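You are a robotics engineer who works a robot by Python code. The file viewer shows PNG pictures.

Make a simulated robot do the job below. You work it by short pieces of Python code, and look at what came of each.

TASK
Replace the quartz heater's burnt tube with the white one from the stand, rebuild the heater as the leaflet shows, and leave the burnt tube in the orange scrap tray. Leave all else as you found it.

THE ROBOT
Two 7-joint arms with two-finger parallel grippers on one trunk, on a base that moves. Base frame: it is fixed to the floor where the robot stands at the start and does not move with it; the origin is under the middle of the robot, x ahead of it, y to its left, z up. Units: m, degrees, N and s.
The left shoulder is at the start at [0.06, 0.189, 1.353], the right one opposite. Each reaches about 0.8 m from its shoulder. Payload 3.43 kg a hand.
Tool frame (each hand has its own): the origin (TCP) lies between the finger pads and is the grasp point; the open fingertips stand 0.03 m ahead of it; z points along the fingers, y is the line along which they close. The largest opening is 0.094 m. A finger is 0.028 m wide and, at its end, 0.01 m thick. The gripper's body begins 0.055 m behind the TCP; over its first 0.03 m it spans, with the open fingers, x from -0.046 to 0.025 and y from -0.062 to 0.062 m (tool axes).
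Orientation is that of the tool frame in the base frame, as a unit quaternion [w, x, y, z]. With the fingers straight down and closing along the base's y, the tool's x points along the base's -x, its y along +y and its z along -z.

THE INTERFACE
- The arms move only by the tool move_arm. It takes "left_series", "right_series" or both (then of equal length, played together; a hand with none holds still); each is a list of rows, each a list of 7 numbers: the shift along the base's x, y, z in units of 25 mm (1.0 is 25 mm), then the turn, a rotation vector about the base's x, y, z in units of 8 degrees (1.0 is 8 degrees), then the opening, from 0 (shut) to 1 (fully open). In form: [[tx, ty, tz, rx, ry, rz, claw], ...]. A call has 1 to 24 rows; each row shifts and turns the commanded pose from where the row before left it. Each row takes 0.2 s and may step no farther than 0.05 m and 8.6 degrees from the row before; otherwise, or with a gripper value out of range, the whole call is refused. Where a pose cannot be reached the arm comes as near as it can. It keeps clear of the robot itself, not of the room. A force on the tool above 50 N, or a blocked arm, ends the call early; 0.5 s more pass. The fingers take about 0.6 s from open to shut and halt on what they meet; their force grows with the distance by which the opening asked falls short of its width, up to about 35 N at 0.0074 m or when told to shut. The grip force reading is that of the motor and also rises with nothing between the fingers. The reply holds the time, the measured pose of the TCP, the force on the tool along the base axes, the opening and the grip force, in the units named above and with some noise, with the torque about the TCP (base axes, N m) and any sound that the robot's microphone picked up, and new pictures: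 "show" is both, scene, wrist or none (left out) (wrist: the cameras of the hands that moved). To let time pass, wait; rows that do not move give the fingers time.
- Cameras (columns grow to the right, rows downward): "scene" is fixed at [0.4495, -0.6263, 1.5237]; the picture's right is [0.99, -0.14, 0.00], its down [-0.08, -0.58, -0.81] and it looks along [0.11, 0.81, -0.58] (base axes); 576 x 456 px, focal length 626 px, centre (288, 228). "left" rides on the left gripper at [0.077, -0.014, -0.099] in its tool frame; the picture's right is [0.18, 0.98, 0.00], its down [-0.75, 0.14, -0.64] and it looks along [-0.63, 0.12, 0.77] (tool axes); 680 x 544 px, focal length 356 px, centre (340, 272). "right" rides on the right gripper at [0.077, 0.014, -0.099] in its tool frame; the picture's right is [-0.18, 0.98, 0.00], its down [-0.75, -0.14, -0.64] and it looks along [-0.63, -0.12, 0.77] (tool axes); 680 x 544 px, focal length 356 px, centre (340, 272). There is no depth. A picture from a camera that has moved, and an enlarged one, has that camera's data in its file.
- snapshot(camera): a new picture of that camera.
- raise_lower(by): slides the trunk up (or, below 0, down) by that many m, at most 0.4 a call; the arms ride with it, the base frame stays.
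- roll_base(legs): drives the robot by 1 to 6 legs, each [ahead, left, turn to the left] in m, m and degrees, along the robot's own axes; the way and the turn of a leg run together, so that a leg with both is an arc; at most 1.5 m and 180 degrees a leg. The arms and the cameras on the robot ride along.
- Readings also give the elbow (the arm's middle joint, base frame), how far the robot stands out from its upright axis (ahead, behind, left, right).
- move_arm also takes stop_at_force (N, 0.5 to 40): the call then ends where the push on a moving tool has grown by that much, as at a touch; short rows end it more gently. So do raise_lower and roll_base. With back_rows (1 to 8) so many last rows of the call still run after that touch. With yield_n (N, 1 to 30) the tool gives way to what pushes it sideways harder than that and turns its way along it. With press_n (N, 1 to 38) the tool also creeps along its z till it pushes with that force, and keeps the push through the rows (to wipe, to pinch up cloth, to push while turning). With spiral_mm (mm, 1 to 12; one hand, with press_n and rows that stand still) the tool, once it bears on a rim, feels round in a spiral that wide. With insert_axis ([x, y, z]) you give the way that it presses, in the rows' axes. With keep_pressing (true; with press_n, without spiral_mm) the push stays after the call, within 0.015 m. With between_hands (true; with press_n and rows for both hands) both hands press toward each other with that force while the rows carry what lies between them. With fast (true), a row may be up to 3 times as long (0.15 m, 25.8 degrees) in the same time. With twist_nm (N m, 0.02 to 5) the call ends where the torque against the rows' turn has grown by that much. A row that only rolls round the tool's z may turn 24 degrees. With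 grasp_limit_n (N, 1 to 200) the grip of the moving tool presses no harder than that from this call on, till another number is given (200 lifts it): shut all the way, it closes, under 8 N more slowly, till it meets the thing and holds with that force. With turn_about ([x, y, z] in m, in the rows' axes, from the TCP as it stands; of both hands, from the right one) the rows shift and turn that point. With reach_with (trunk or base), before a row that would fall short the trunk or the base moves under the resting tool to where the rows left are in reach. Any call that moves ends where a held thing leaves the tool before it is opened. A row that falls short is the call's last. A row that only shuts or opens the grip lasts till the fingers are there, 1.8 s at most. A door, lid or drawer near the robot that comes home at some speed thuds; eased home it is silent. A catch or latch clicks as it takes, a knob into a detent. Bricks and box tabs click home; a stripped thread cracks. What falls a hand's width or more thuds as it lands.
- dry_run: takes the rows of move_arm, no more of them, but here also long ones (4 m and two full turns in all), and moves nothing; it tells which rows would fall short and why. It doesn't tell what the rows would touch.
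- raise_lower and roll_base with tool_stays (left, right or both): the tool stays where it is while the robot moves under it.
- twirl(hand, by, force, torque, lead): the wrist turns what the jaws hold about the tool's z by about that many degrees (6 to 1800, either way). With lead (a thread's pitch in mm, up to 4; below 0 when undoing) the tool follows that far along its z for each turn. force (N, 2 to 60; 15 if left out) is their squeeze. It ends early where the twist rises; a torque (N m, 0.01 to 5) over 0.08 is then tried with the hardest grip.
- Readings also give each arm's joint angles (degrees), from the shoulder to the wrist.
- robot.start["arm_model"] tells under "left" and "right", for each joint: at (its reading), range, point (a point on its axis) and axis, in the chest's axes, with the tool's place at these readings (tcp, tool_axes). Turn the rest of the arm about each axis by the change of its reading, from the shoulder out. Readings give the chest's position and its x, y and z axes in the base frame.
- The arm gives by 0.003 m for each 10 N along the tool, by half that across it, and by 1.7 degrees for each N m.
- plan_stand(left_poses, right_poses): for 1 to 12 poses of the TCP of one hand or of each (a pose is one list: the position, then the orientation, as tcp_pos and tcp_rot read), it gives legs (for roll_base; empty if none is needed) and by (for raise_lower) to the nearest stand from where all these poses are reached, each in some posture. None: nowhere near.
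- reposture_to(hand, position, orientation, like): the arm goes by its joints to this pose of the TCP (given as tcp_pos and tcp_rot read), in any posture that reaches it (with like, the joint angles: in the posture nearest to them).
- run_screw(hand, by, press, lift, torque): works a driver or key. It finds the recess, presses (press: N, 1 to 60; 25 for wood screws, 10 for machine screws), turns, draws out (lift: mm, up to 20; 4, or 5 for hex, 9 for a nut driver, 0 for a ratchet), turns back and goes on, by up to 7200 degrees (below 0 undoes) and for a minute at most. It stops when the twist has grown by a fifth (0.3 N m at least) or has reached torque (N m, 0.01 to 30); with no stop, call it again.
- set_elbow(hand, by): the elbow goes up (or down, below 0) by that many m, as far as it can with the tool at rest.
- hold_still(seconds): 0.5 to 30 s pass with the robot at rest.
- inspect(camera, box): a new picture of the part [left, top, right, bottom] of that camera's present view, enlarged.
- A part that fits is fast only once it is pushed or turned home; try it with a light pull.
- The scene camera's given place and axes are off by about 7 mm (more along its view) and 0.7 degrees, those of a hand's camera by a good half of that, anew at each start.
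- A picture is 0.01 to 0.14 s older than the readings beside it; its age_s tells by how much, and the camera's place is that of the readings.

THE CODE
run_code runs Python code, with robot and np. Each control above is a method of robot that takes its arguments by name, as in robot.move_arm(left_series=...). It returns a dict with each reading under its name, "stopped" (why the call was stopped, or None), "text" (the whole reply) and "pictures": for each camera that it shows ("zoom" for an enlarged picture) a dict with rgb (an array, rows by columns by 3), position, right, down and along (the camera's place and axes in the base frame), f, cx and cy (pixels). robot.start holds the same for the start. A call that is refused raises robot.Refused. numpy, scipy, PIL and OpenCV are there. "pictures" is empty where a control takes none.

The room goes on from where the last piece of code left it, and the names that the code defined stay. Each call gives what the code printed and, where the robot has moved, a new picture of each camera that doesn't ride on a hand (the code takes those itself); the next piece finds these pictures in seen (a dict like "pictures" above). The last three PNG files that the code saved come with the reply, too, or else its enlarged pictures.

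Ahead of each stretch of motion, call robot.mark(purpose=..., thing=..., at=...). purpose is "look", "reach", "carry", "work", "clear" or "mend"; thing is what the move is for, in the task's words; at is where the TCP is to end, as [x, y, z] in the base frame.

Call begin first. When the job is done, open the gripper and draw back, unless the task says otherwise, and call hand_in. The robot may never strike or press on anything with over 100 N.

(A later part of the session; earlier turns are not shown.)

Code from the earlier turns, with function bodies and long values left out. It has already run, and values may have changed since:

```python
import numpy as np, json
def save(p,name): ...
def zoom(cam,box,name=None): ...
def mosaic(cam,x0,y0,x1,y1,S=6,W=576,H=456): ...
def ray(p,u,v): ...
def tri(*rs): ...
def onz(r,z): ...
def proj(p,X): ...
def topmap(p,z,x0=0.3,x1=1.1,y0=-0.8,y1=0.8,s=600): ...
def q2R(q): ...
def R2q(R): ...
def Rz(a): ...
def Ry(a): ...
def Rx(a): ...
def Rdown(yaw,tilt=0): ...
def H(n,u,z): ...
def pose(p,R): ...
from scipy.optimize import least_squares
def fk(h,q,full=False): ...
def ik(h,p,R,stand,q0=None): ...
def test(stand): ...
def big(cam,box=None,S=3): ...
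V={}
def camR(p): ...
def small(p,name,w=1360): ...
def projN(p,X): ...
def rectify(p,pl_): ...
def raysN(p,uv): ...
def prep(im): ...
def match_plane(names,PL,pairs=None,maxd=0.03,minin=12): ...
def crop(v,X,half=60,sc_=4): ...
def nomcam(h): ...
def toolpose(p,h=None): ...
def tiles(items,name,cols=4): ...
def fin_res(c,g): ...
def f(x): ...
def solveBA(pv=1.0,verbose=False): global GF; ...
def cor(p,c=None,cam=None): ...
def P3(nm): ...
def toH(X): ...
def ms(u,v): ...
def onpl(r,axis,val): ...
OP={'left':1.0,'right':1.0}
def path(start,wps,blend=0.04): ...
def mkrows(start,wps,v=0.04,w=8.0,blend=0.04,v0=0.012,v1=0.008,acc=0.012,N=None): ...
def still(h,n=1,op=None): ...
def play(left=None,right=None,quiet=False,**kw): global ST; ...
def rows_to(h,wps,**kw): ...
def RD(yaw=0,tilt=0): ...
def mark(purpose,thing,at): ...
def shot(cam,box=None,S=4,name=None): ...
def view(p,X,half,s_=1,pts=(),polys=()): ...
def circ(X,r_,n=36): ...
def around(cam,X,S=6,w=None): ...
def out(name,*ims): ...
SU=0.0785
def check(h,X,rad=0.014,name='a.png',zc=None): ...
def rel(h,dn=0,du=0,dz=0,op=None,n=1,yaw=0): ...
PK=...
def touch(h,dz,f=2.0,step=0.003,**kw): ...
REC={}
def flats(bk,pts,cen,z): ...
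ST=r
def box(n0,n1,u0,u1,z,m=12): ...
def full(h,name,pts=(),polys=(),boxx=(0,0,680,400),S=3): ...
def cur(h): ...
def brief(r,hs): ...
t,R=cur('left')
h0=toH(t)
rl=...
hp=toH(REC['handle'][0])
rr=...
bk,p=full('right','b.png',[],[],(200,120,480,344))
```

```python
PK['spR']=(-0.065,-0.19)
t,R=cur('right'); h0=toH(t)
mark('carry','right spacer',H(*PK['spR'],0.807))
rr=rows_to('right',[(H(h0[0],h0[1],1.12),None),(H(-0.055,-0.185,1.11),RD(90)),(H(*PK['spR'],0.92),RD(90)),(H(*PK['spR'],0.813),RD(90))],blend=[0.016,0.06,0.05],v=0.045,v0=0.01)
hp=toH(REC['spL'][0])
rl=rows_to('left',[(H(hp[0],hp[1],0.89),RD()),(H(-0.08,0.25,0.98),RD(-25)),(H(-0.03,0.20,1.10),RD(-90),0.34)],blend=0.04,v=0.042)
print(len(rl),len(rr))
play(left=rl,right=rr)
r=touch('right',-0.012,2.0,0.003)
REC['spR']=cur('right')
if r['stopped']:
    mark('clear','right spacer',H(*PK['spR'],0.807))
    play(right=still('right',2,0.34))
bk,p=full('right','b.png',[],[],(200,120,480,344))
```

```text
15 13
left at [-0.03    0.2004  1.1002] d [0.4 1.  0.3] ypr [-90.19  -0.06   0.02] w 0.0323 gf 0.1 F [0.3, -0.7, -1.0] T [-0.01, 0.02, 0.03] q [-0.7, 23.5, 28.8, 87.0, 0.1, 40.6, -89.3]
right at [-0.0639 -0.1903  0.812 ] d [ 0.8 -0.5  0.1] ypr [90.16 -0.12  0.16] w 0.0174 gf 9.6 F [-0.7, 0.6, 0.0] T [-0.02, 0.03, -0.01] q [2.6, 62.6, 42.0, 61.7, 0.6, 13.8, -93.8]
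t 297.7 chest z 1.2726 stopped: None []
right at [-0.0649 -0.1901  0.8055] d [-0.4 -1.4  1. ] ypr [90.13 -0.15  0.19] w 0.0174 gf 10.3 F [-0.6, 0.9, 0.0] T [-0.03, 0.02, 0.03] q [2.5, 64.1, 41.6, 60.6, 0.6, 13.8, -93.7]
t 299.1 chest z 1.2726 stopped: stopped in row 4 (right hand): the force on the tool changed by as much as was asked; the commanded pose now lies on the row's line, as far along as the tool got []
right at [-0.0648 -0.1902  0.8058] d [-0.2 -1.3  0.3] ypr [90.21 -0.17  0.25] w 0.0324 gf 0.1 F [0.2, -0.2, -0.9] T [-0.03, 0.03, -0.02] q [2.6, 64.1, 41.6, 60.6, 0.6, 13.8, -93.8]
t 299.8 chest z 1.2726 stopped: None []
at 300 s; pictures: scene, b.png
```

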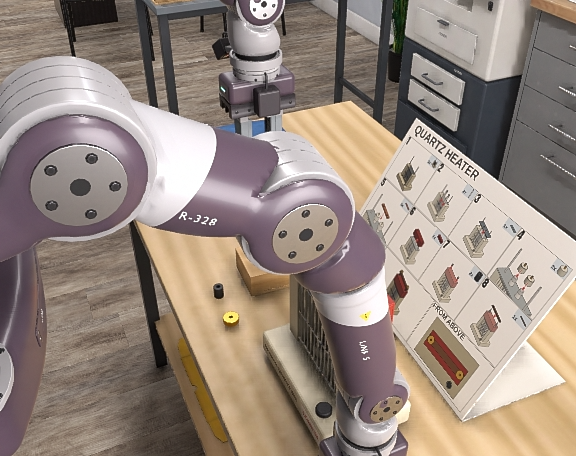

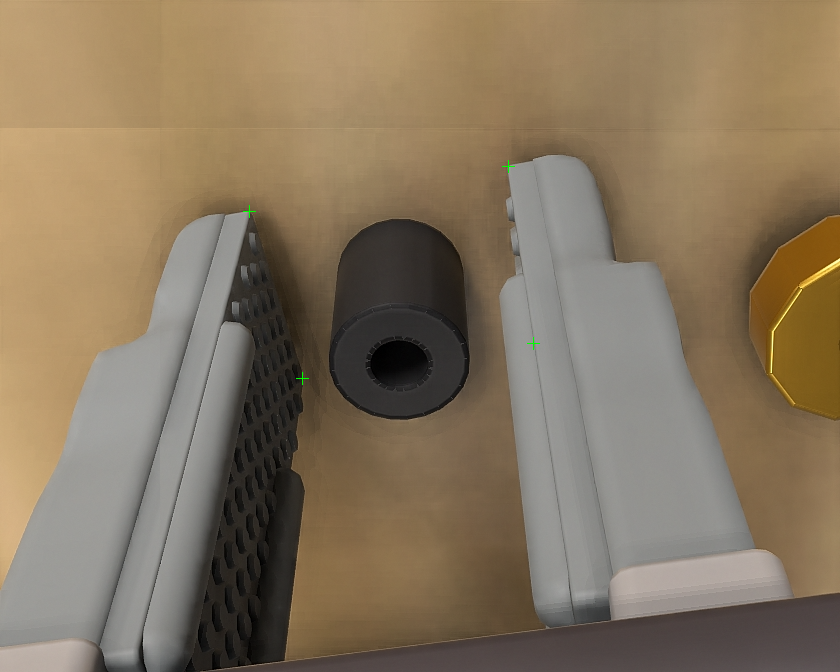

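```python
hp=toH(REC['spR'][0])
mark('reach','hood',H(0,-0.016,1.02))
rr=rows_to('right',[(H(hp[0],hp[1],0.90),RD(90)),(H(-0.05,-0.175,1.07),RD(90),0.6),(H(-0.005,-0.07,1.115),RD(90),0.82),(H(-0.0012,-0.016,1.09),RD(90)),(H(-0.0012,-0.016,1.02),RD(90),0.78)],blend=[0.05,0.05,0.03,0.02],v=0.042)
print(len(rr))
play(right=rr)
bk,p=full('right','a.png',[H(0,-SU,1.0547)],[box(-0.0288,0.0288,-0.0943,0.0943,1.008)],(60,0,620,400),2)
print(toH(onz(bk(*projN(cor(p),H(0,-SU,1.0547))),1.0547)))
t,R=cur('right'); h0=toH(t); PK['hood']=(-0.015,-0.35)
rr=mkrows((t,R,0),[(H(h0[0],h0[1],1.145),None),(H(-0.03,-0.30,1.13),RD(90)),(H(*PK['hood'],0.95),RD(90)),(H(*PK['hood'],0.845),RD(90))],blend=[0.014,0.07,0.05],v=0.042,v0=0.008)
print(len(rr),robot.dry_run(right_series=rr)['text'])
```

```text
15
right at [-0.0008 -0.0172  1.0181] d [-0.3 -0.2  0.4] ypr [89.73  0.14 -0.14] w 0.0745 gf 0.1 F [0.5, 0.3, -0.8] T [-0.02, 0.02, 0.02] q [-19.5, 42.3, 29.7, 67.3, -0.2, 40.6, -70.5]
t 303.5 chest z 1.2726 stopped: None []
[-0.     -0.0785  1.0547]
19 every row is in reach
at 303 s; pictures: scene, a.png
```

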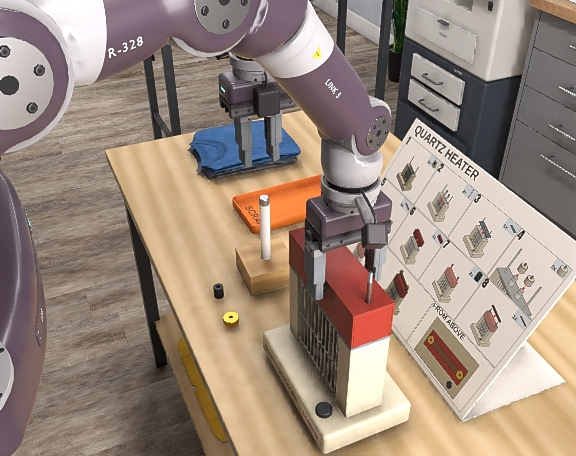

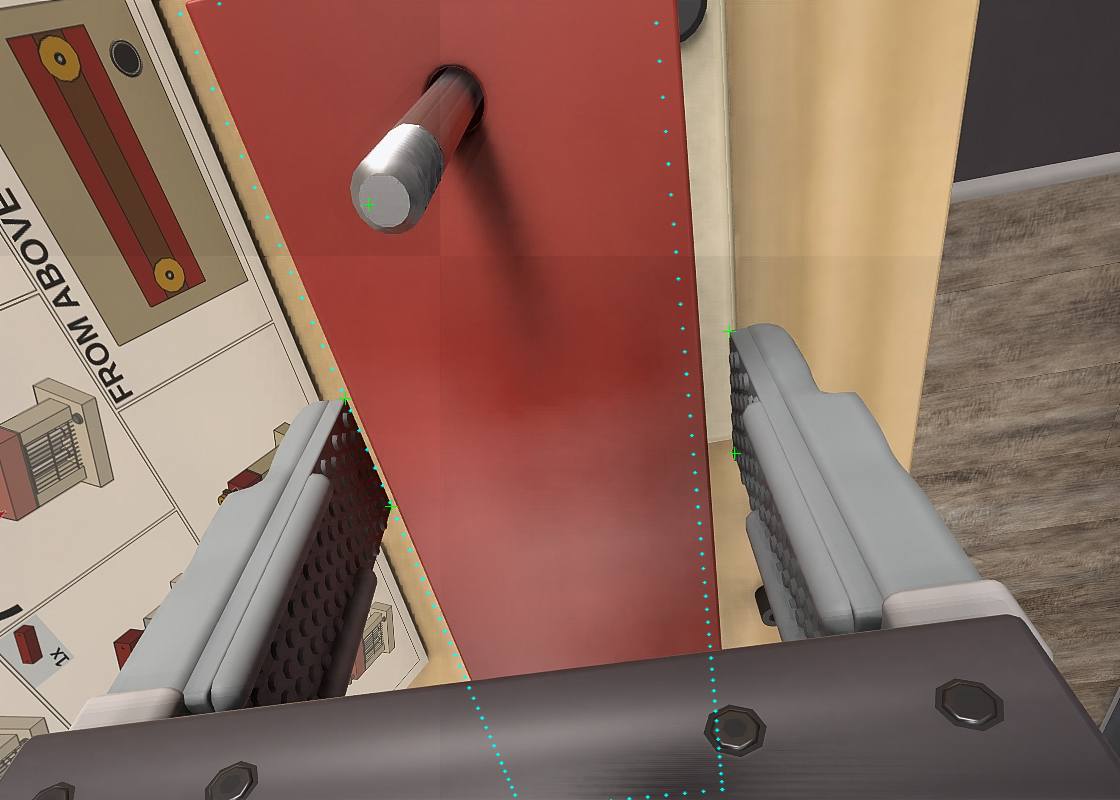

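```python
play(right=rel('right',-0.0006,0,0,0.63,1)+still('right',2,0.0),grasp_limit_n=20)
REC['hood0']=cur('right')
bk,p=full('right','a.png',[H(0,-SU,1.0547)],[box(-0.0288,0.0288,-0.0943,0.0943,1.008)],(60,0,620,400),2); V['hood0']=p
```

```text
right at [ 0.     -0.0152  1.0189] d [ 0.5 -1.2  0.2] ypr [89.67  0.34 -0.06] w 0.0577 gf 18.1 F [-0.4, 0.2, -0.2] T [-0.03, 0.07, 0.01] q [-19.7, 42.2, 29.7, 67.3, -0.5, 40.6, -70.1]
t 304.7 chest z 1.2736 stopped: None []
at 305 s; pictures: scene, a.png
```

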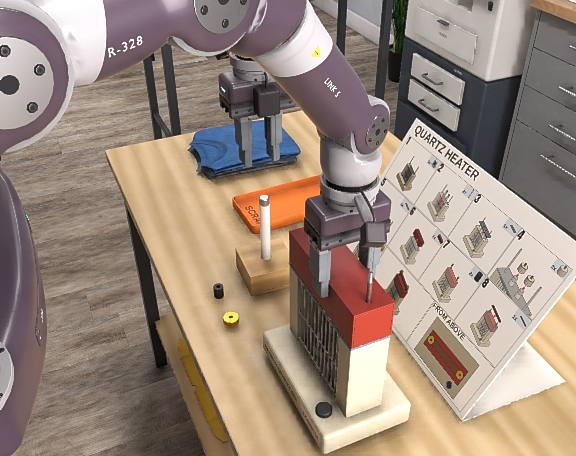

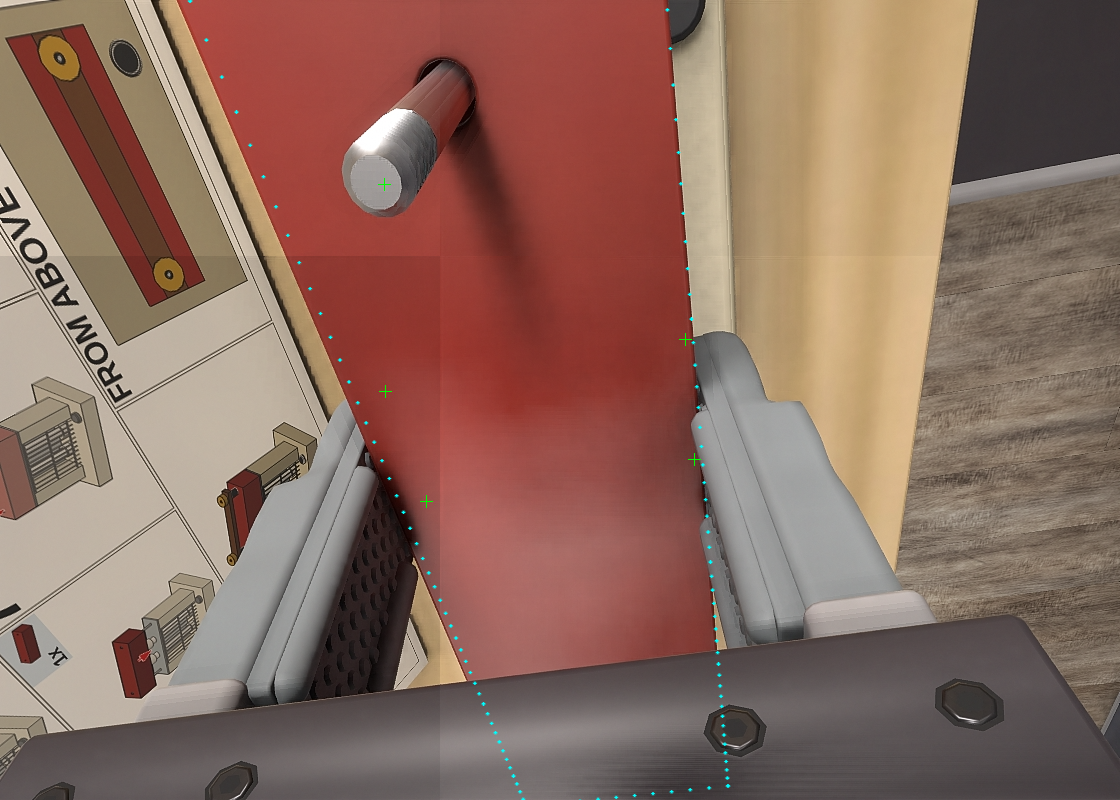

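```python
t,R=cur('right'); h0=toH(t)
mark('carry','hood',H(*PK['hood'],0.835))
rr=mkrows((t,R,0),[(H(h0[0],h0[1],1.146),None),(H(-0.025,-0.31,1.14),RD(90)),(H(*PK['hood'],0.95),RD(90)),(H(*PK['hood'],0.842),RD(90))],blend=[0.014,0.07,0.05],v=0.042,v0=0.006,acc=0.008)
rl=still('left',10)+rows_to('left',[(H(0,0.03,1.10),RD(-90),0.34)])
print(len(rr),len(rl))
play(left=rl,right=rr)
r=touch('right',-0.014,2.5,0.003)
REC['hood']=cur('right')
bk,p=full('left','a.png',[H(0,SU,1.0547),H(0,-SU,1.0547)],[box(-0.0288,0.0288,-0.0943,0.0943,0.9526)],(100,0,560,400),3); V['link_a']=p
bk_,p=full('right','b.png',[],[],(60,0,620,400),2)
```

```text
21 17
left at [0.0001 0.031  1.0989] d [0.1 1.2 0.8] ypr [-90.24  -0.02   0.07] w 0.0323 gf 0.1 F [0.0, 0.2, -0.2] T [0.02, -0.01, -0.02] q [-21.2, 36.3, 22.2, 71.9, 0.1, 49.5, -68.6]
right at [-0.0165 -0.3502  0.8425] d [-0.4 -1.6  0.3] ypr [89.92 -0.18 -0.21] w 0.0577 gf 17.8 F [0.4, -0.3, -1.4] T [-0.02, 0.0, 0.02] q [22.3, 70.7, 28.6, 50.7, 0.5, 29.6, -113.0]
t 309.9 chest z 1.2726 stopped: None []
right at [-0.0153 -0.3505  0.8347] d [ 0.  -0.8 -0. ] ypr [89.91 -0.21 -0.25] w 0.0577 gf 17.6 F [1.3, 0.9, -1.6] T [-0.03, 0.01, -0.01] q [22.2, 72.3, 28.1, 49.6, 0.4, 29.7, -112.9]
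t 311.3 chest z 1.2725 stopped: stopped in row 5 (right hand): the force on the tool changed by as much as was asked; the commanded pose now lies on the row's line, as far along as the tool got []
at 311 s; pictures: scene, a.png, b.png
```

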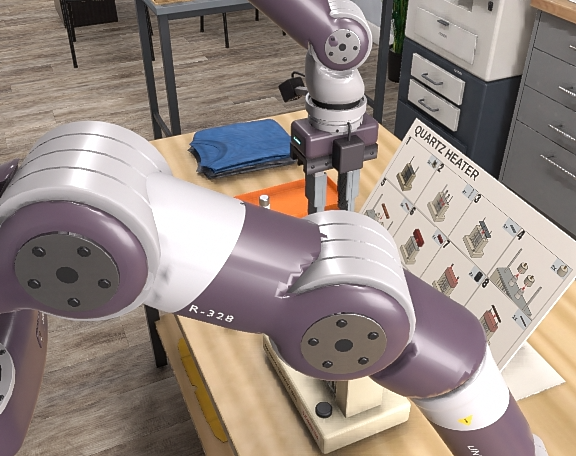

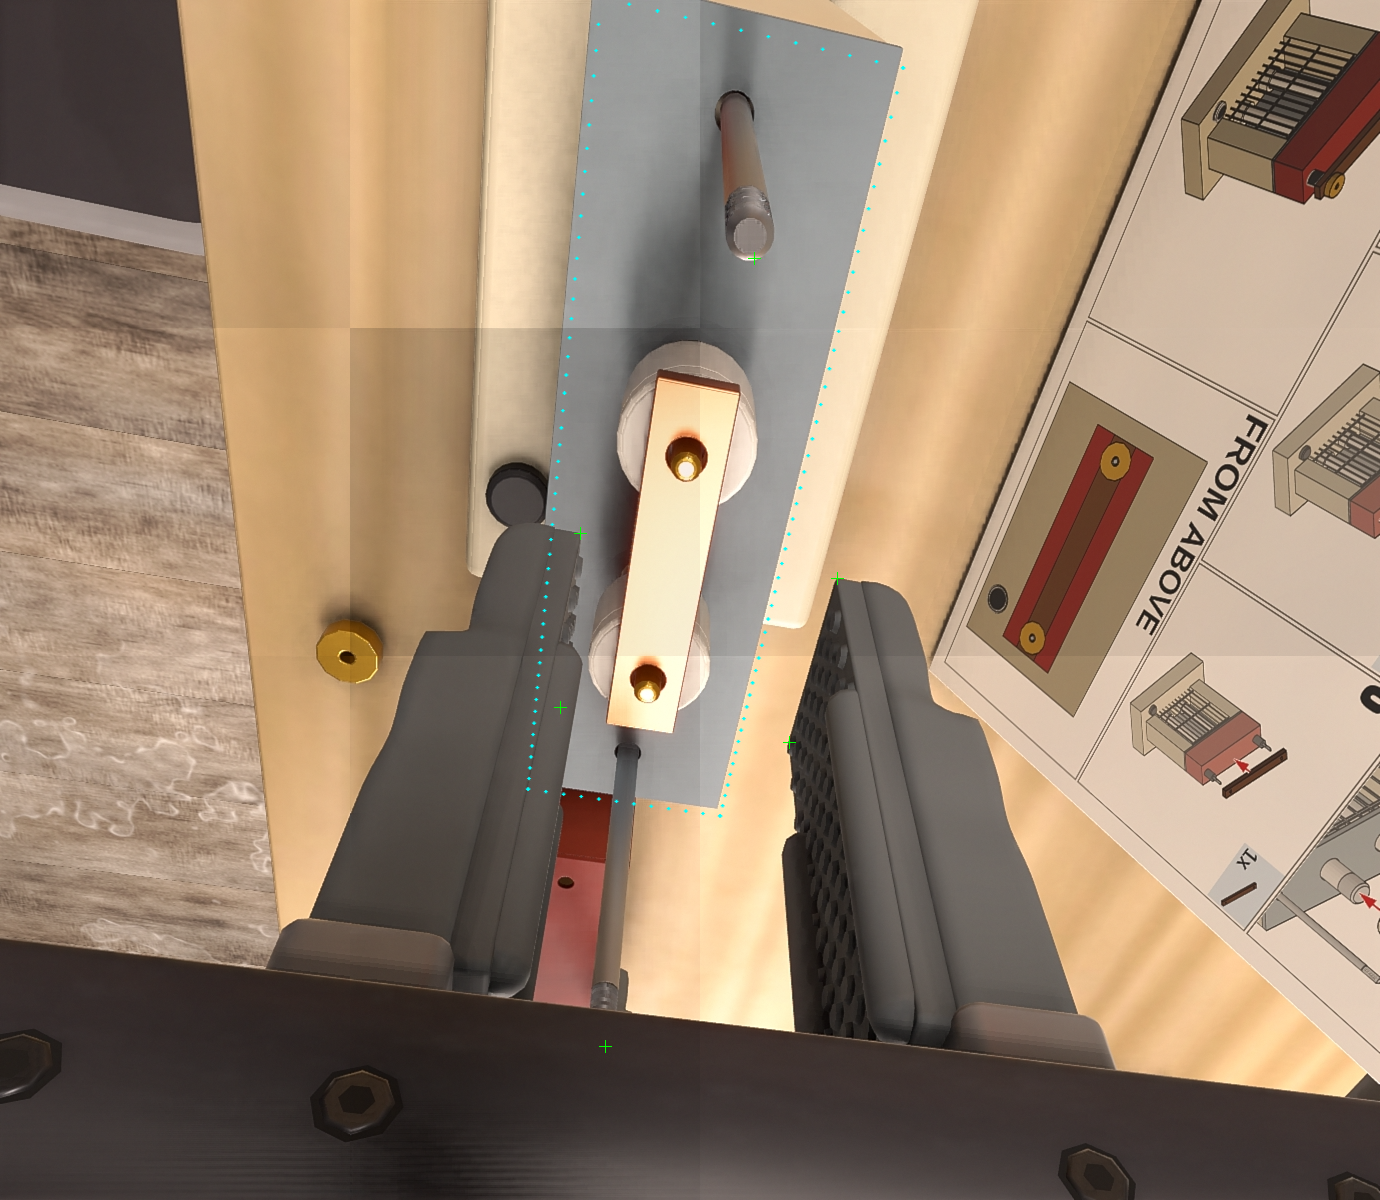

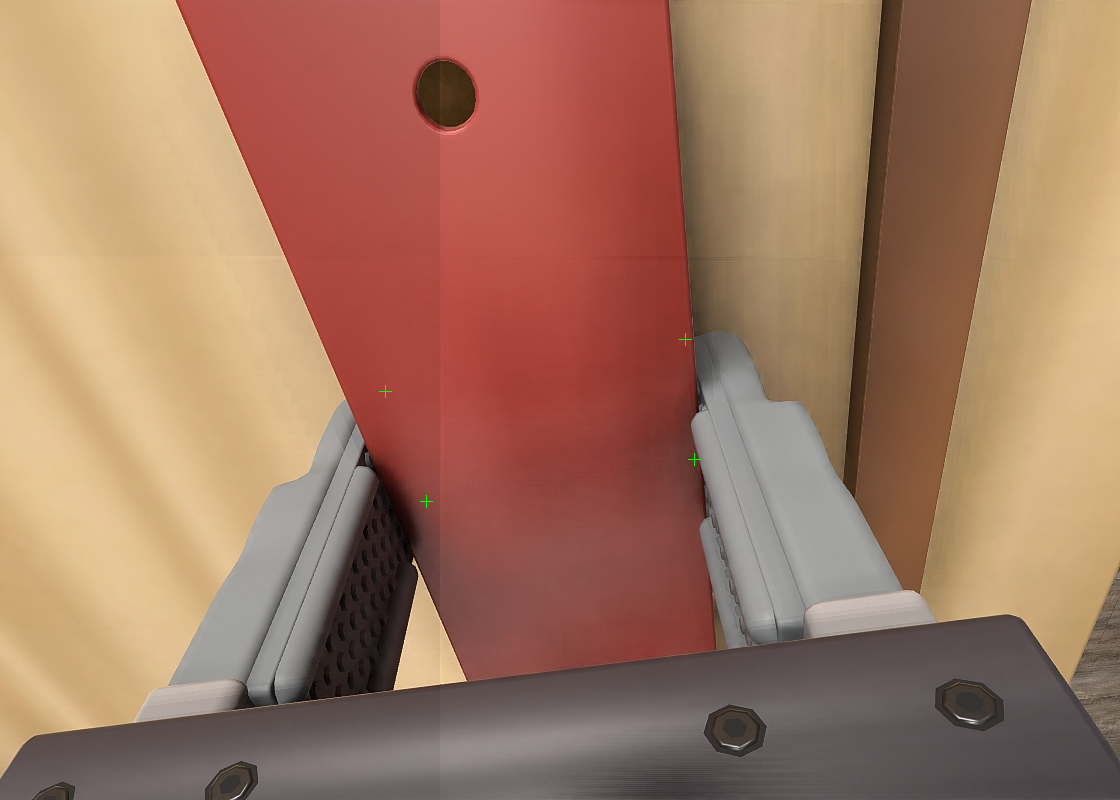

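```python
mark('clear','hood',H(-0.01,-0.21,1.09))
hp=toH(REC['hood'][0])
rr=still('right',2,0.78)+mkrows((REC['hood'][0],REC['hood'][1],0.78),[(H(hp[0],hp[1],0.91),RD(90)),(H(-0.01,-0.21,1.09),RD(90),0.45)],blend=0.04,v=0.042)
play(right=rr)
ps=around('scene',H(0,0,0.99),6,w=100); V['s_in']=ps
im,bks=view(ps,H(0,0,0.99),300,2,[H(0,SU,1.0547),H(0,-SU,1.0547)],[box(-0.0288,0.0288,-0.0943,0.0943,0.9526)]); out('a.png',im)
bkl,pl_=full('left','b.png',[],[],(260,90,400,270),6); V['link_b']=pl_
```

```text
right at [-0.0119 -0.2079  1.0903] d [ 0.4 -0.9  0.6] ypr [90.23  0.17  0.14] w 0.0421 gf 0.1 F [0.1, -0.1, -0.2] T [0.0, -0.02, 0.01] q [4.4, 27.4, 30.3, 79.0, -0.3, 43.2, -94.9]
t 314.4 chest z 1.2719 stopped: None []
at 314 s; pictures: scene, a.png, b.png
```

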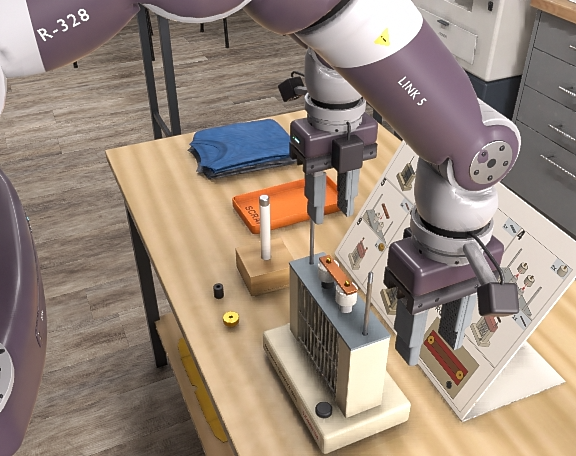

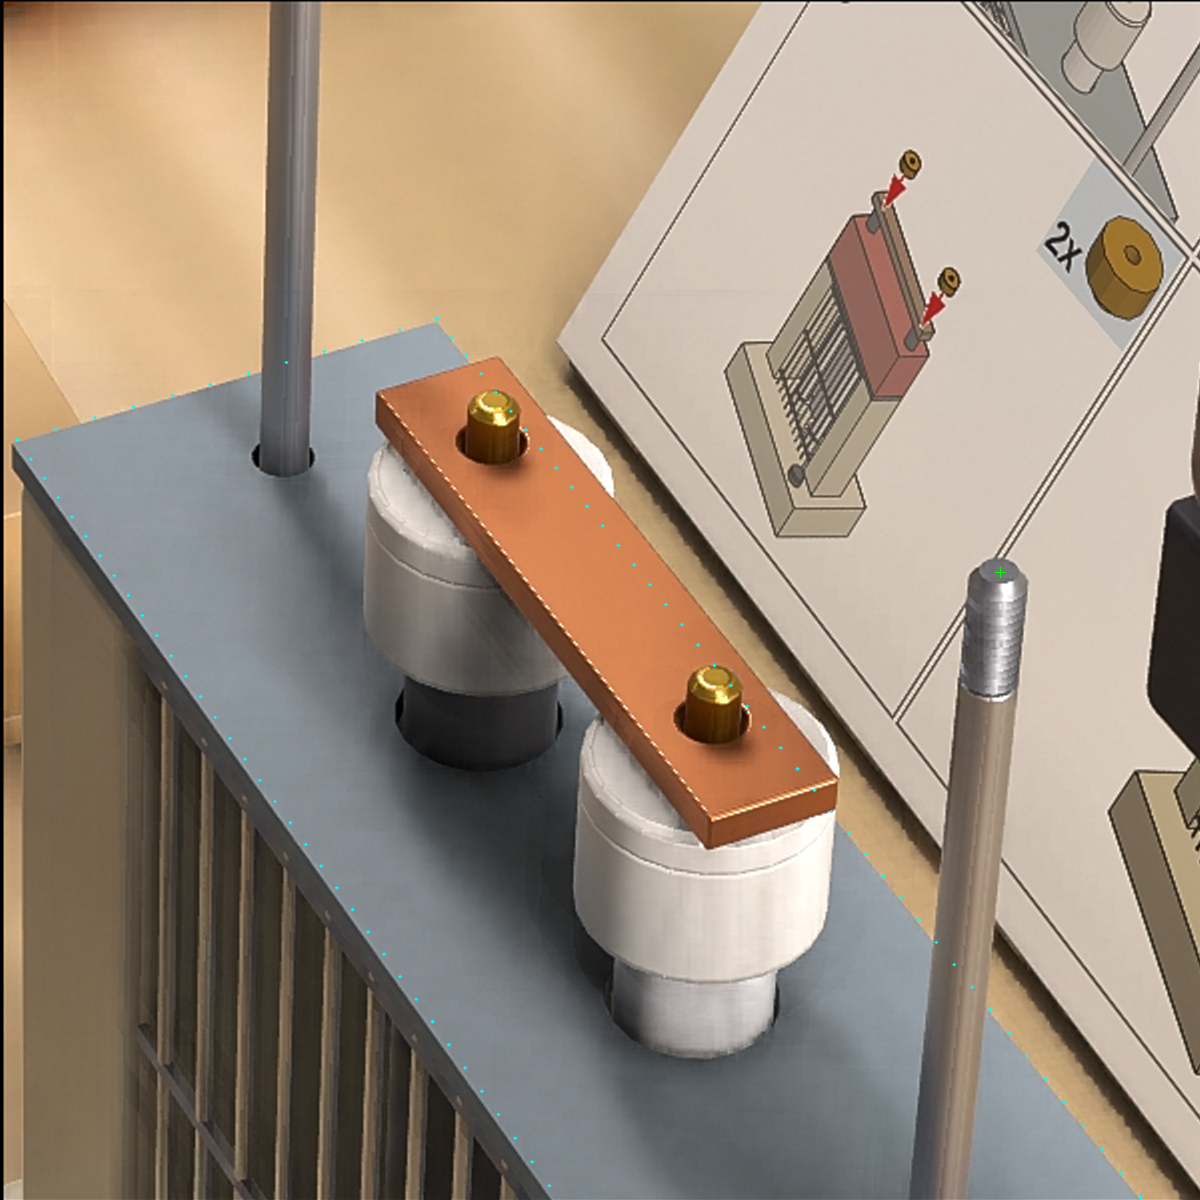

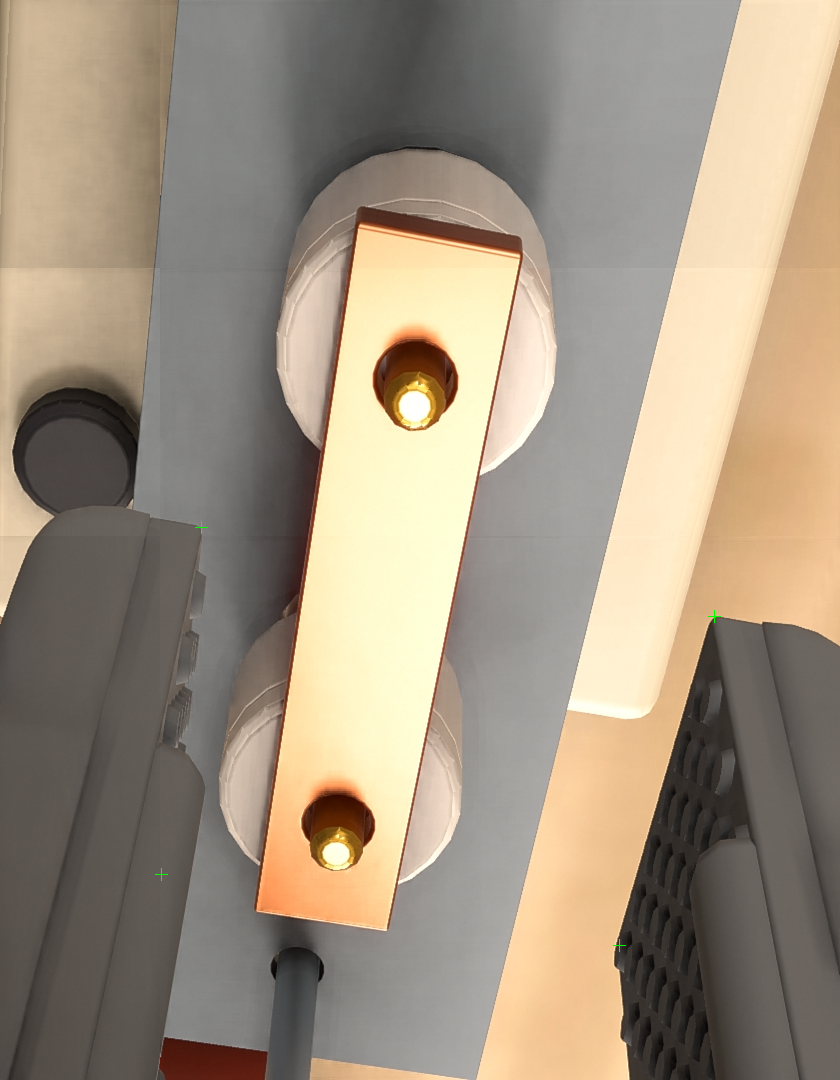

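```python
f_=lambda q,a='n',v=0:toH(onpl(bks(*q),a,v))
print('pinL',f_((494,402)),'pinR',f_((715,678)))
print('holeL',f_((492,442)),'holeR',f_((712,717)))
zl=(f_((492,442))[2]+f_((712,717))[2])/2
print('link corners',[f_(q,'z',zl) for q in((377,391),(498,357),(838,778),(709,820))])
c_=f_((709,820),'z',zl); print('link bottom',f_((707,849),'u',c_[1]))
print('plate corners',f_((12,441),'u',0.0943),f_((437,323),'u',0.0943))
print('plate hole L',f_((479,716)),'R',f_((692,1003)),'dia',np.linalg.norm(f_((395,716),'z',0.952)-f_((564,716),'z',0.952)))
print('tube dia',np.linalg.norm(f_((403,716),'z',0.952)-f_((557,716),'z',0.952)))
print('cap R top',f_((709,762)),'dia',np.linalg.norm(f_((580,762),'z',0.988)-f_((838,762),'z',0.988)),'bottom',f_((701,900)))
print('pin dia',np.linalg.norm(f_((686,690),'z',0.998)-f_((743,690),'z',0.998)),'hole',np.linalg.norm(f_((674,717),'z',zl)-f_((751,717),'z',zl)))
g_=lambda q,z:toH(onz(bkl(*q),z))
print('hand cam: holes',g_((416,380),zl),g_((339,820),zl),'pins',g_((414,408),zl+0.006),g_((336,853),zl+0.006),'corners',[g_(q,zl) for q in((357,224),(522,254),(387,930),(256,911))])
```

```text
pinL [0.     0.0263 0.999 ] pinR [ 0.     -0.0259  0.9991]
holeL [-0.      0.0263  0.9931] holeR [-0.     -0.0259  0.9934]
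link corners [array([-0.0079,  0.0399,  0.9933]), array([0.0076, 0.0397, 0.9933]), array([ 0.0077, -0.0401,  0.9933]), array([-0.0082, -0.0402,  0.9933])]
link bottom [-0.0082 -0.0402  0.9891]
plate corners [-0.0295  0.0943  0.9526] [0.0289 0.0943 0.9518]
plate hole L [-0.      0.0265  0.9515] R [-0.     -0.0258  0.9508] dia 0.019792764416558674
tube dia 0.018035996582672676
cap R top [-0.     -0.0259  0.9869] dia 0.028138979994319635 bottom [-0.     -0.0262  0.9668]
pin dia 0.006174696087419861 hole 0.008377461884637411
hand cam: holes [-0.001   0.0285  0.9933] [-0.0012 -0.0235  0.9933] pins [-0.0011  0.0281  0.9993] [-0.0012 -0.024   0.9993] corners [array([-0.009 ,  0.0423,  0.9933]), array([0.0068, 0.0424, 0.9933]), array([ 0.0066, -0.0377,  0.9933]), array([-0.009 , -0.0377,  0.9933])]
at 314 s; pictures: none, as the robot has not moved
```

```python
TU=0.026
mark('reach','link',H(0,0,1.019))
t,R=cur('left'); h0=toH(t)
rl=mkrows((H(0.0012,0.030,1.099),R,OP['left']),[(H(0,0,1.075),RD(-90),0.28),(H(0,0,1.0192),RD(-90),0.27)],blend=0.02,v=0.03)
play(left=rl)
def tipsW(h):
    t,R=cur(h); w=ST[h+'_gripper_width']; return [t+R@[sx*0.0138,sy*(w/2+0.001),0.03] for sx in(-1,1) for sy in(-1,1)]
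ps=around('scene',H(0,0,0.99),6); im,bks=view(ps,H(0,0,0.99),225,2.5,tipsW('left')); out('a.png',im)
bkl,pl_=full('left','b.png',[H(0,TU,0.999),H(0,-TU,0.999)],[box(-0.008,0.008,-0.04,0.04,0.9933)],(240,100,440,340),5)
```

```text
left at [-0.0033  0.0006  1.019 ] d [0.1 1.  0.1] ypr [-90.14   0.07  -0.15] w 0.0261 gf 0.0 F [0.6, 0.2, 0.0] T [0.02, -0.03, -0.01] q [-24.7, 47.0, 24.0, 66.2, 0.0, 42.8, -65.0]
t 315.8 chest z 1.2719 stopped: None []
at 316 s; pictures: scene, a.png, b.png
```

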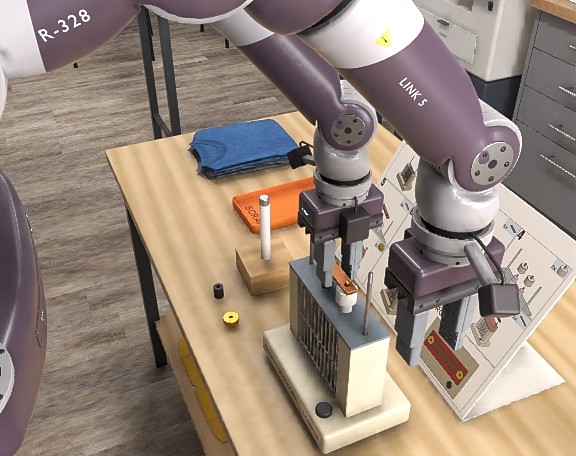

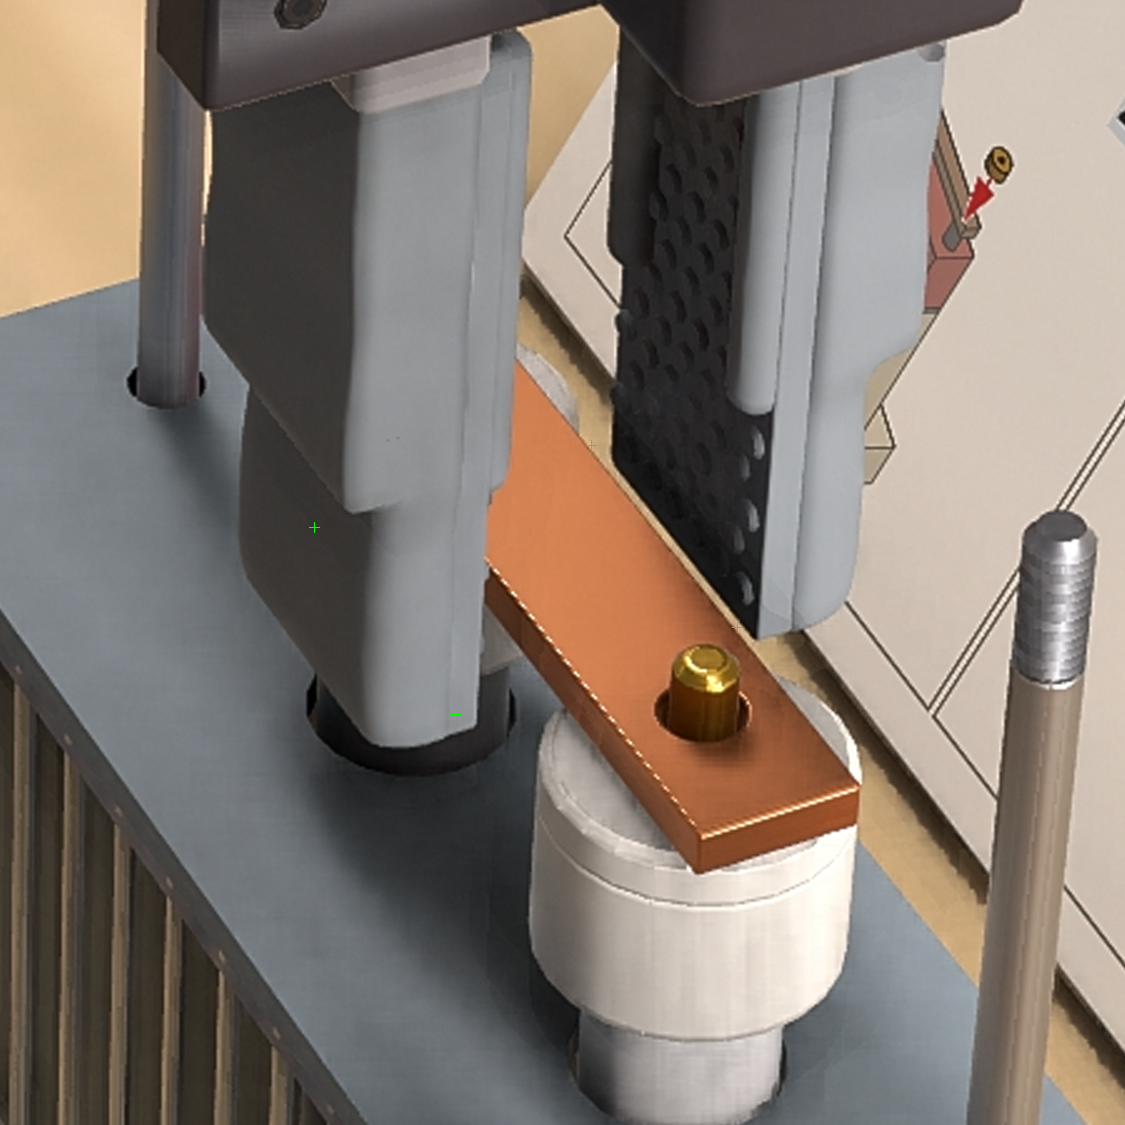

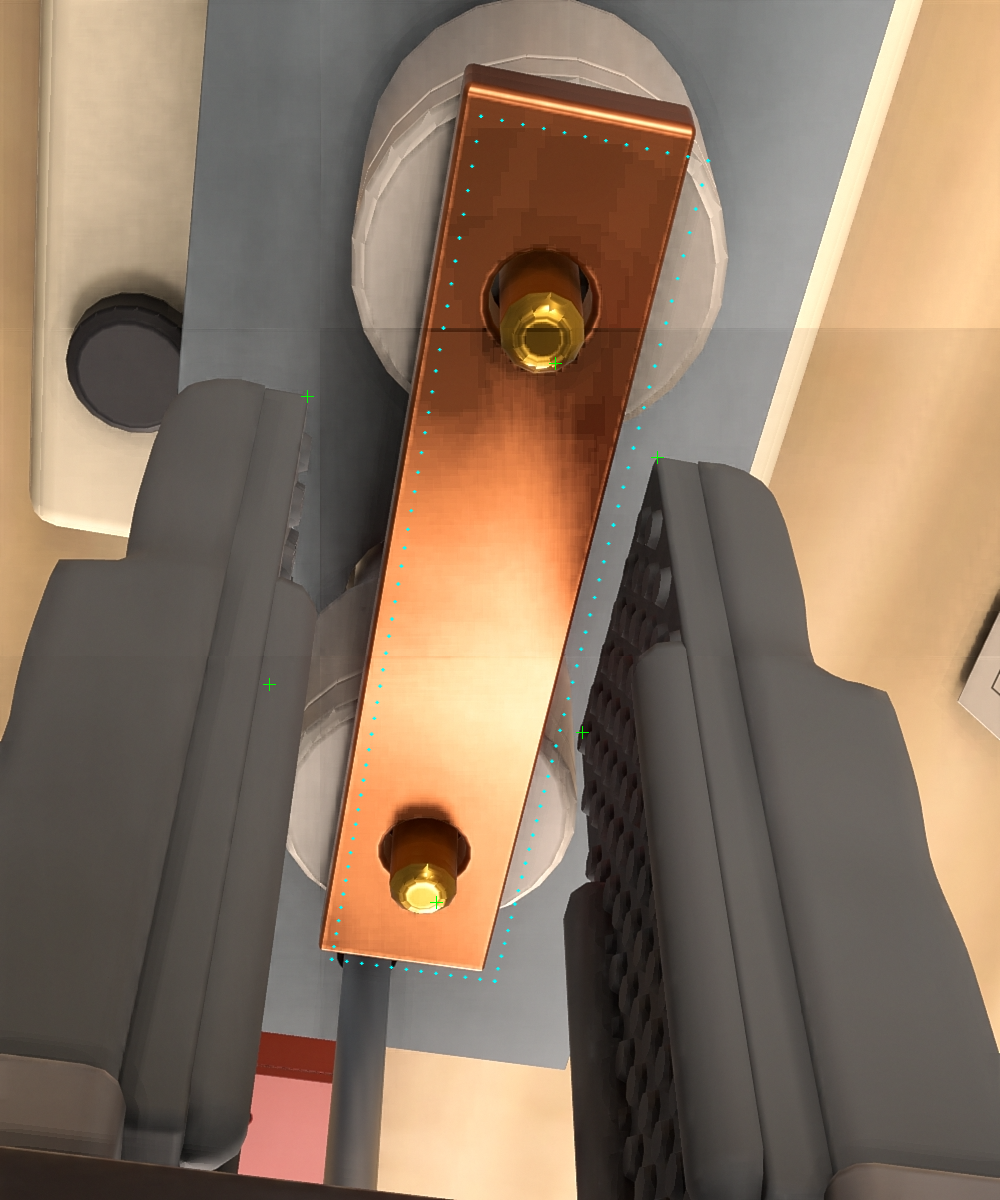

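```python
def locate(p,obs,wz=0.003):
    """obs: list of (uv, world point). returns true tool position"""
    q=cor(p); t,R=toolpose(p)
    def f(d):
        return np.r_[np.concatenate([(projN(q,np.array(X)-d)-uv)/q['f']*1000/1.0 for uv,X in obs]),d[:2]/0.003,d[2]/wz]
    s=least_squares(f,np.zeros(3),x_scale=0.001)
    print('true tool',toH(t+s.x),'shift',np.round(toH(t+s.x)-toH(t),4),'res',np.round(s.fun[:-3],1)); return t+s.x,R
tt,R=locate(pl_,[((541,340),H(0,0.0262,0.999)),((423,895),H(0,-0.026,0.999)),((468,90),H(-0.008,0.040,0.9933)),((694,134),H(0.0078,0.040,0.9933)),((483,970),H(0.0078,-0.040,0.9933)),((321,949),H(-0.008,-0.040,0.9933))])
print(toH(onpl(bks(760,638),'u',toH(tt)[1]-0.0138)))
```

```text
true tool [-0.0019 -0.0001  1.0183] shift [ 0.0013 -0.0017 -0.0008] res [ 1.3 -0.3  0.6 -1.8 -1.   0.1  0.1  0.5 -0.3  1.  -0.8  0.5]
[ 0.0127 -0.0139  0.9875]
at 316 s; pictures: none, as the robot has not moved
```

```python
play(left=rel('left',0.0016,0,0.0008,0.22,2)+still('left',2,0.0),grasp_limit_n=12)
REC['link0']=cur('left')
ps=around('scene',H(0,0,0.99),6); im,bks=view(ps,H(0,0,0.99),225,2,tipsW('left')); out('a.png',im)
bkl,pl_=full('left','b.png',[H(0,TU,0.999),H(0,-TU,0.999)],[box(-0.008,0.008,-0.04,0.04,0.9933)],(240,100,440,340),4); V['link0']=pl_
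```

```text
left at [0.0005 0.0012 1.0203] d [ 1.2  0.2 -0.4] ypr [-90.23   0.12  -0.09] w 0.0155 gf 9.9 F [0.5, -0.2, 0.3] T [-0.03, 0.03, 0.01] q [-24.6, 47.4, 23.6, 65.6, -0.1, 43.2, -65.1]
t 317.8 chest z 1.2719 stopped: None []
at 318 s; pictures: scene, a.png, b.png
```

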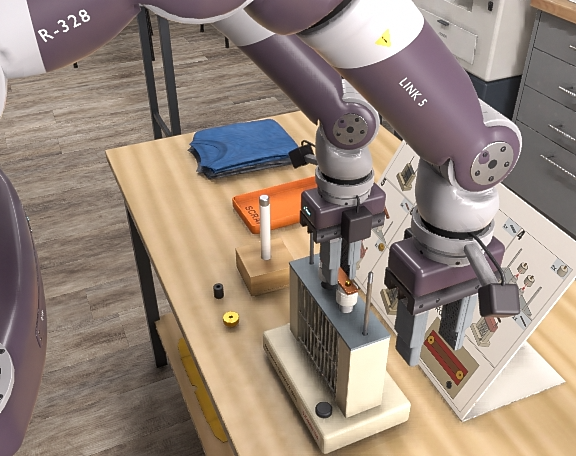

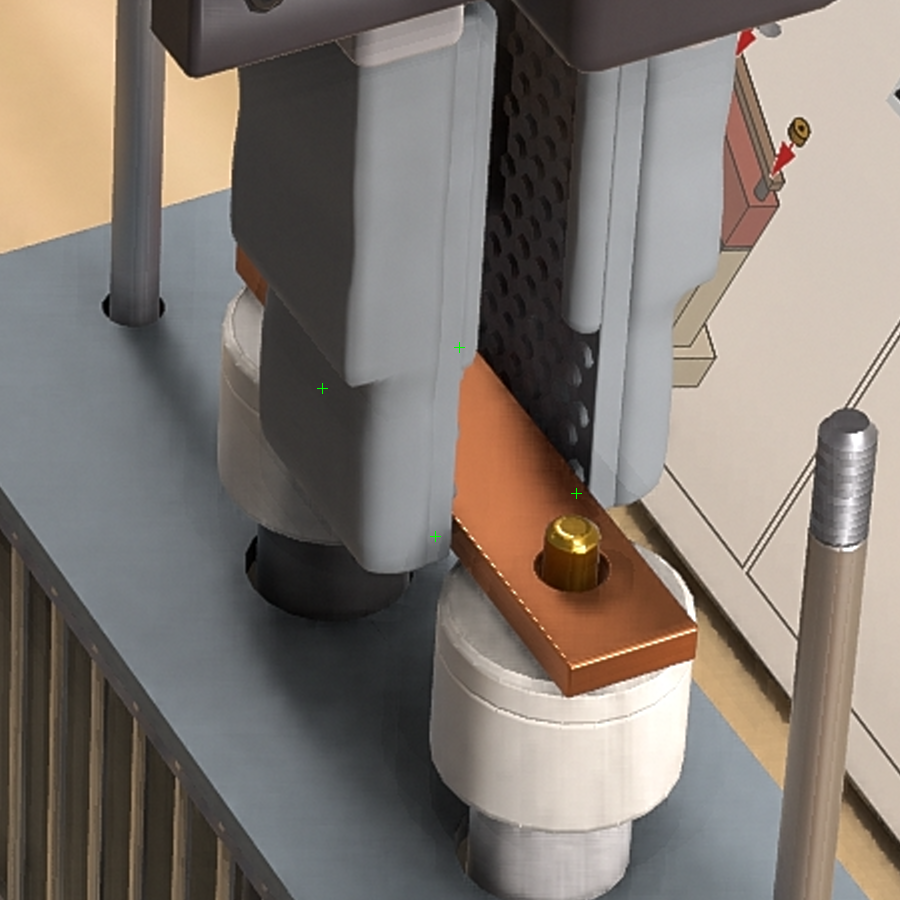

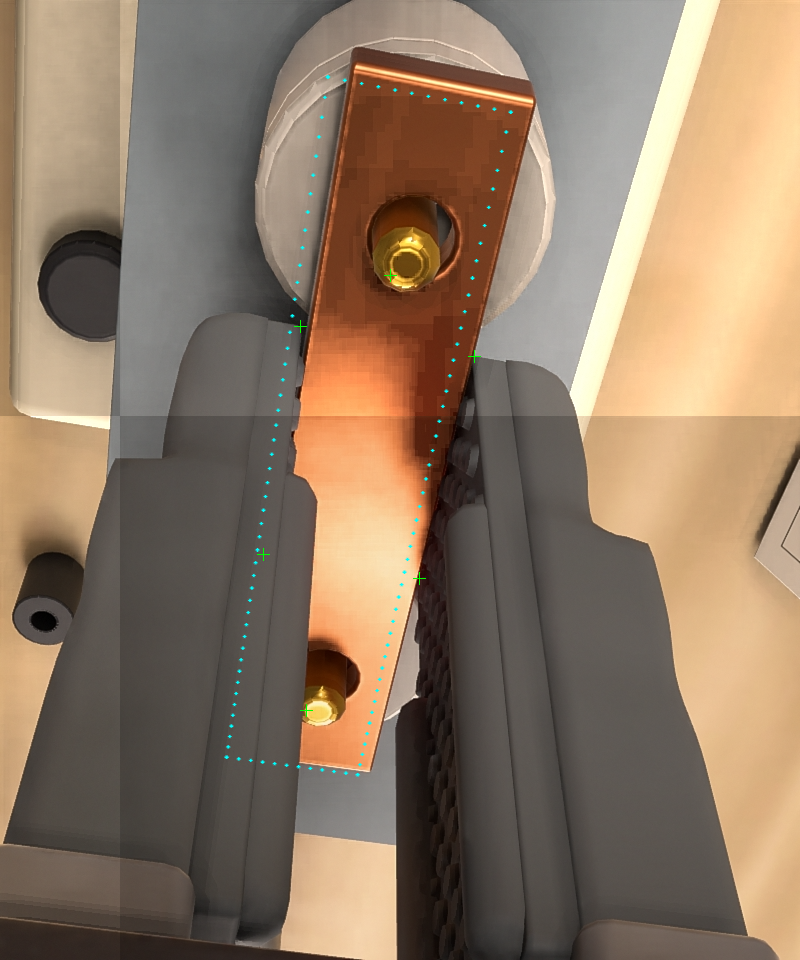

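```python
mark('carry','link',H(*PK['link'],0.80))
play(left=rel('left',-0.0017,0,0,None,1)+rel('left',0,0,0.003,None,1)+rel('left',0,0,0.017,None,2))
ps=around('scene',H(0,0,0.99),6); im,bks=view(ps,H(0,0,0.99),225,2,tipsW('left')); out('a.png',im)
bkl,pl_=full('left','b.png',[H(0,TU,0.999),H(0,-TU,0.999)],[],(240,100,440,340),4); V['link1']=pl_
```

```text
left at [-0.0011  0.0007  1.041 ] d [-0.1  0.4  0.6] ypr [-90.22   0.09  -0.04] w 0.0154 gf 9.5 F [0.1, 0.1, -0.1] T [0.01, 0.02, -0.02] q [-24.7, 44.9, 23.2, 66.9, -0.1, 45.0, -65.0]
t 319.1 chest z 1.2719 stopped: None []
at 319 s; pictures: scene, a.png, b.png
```

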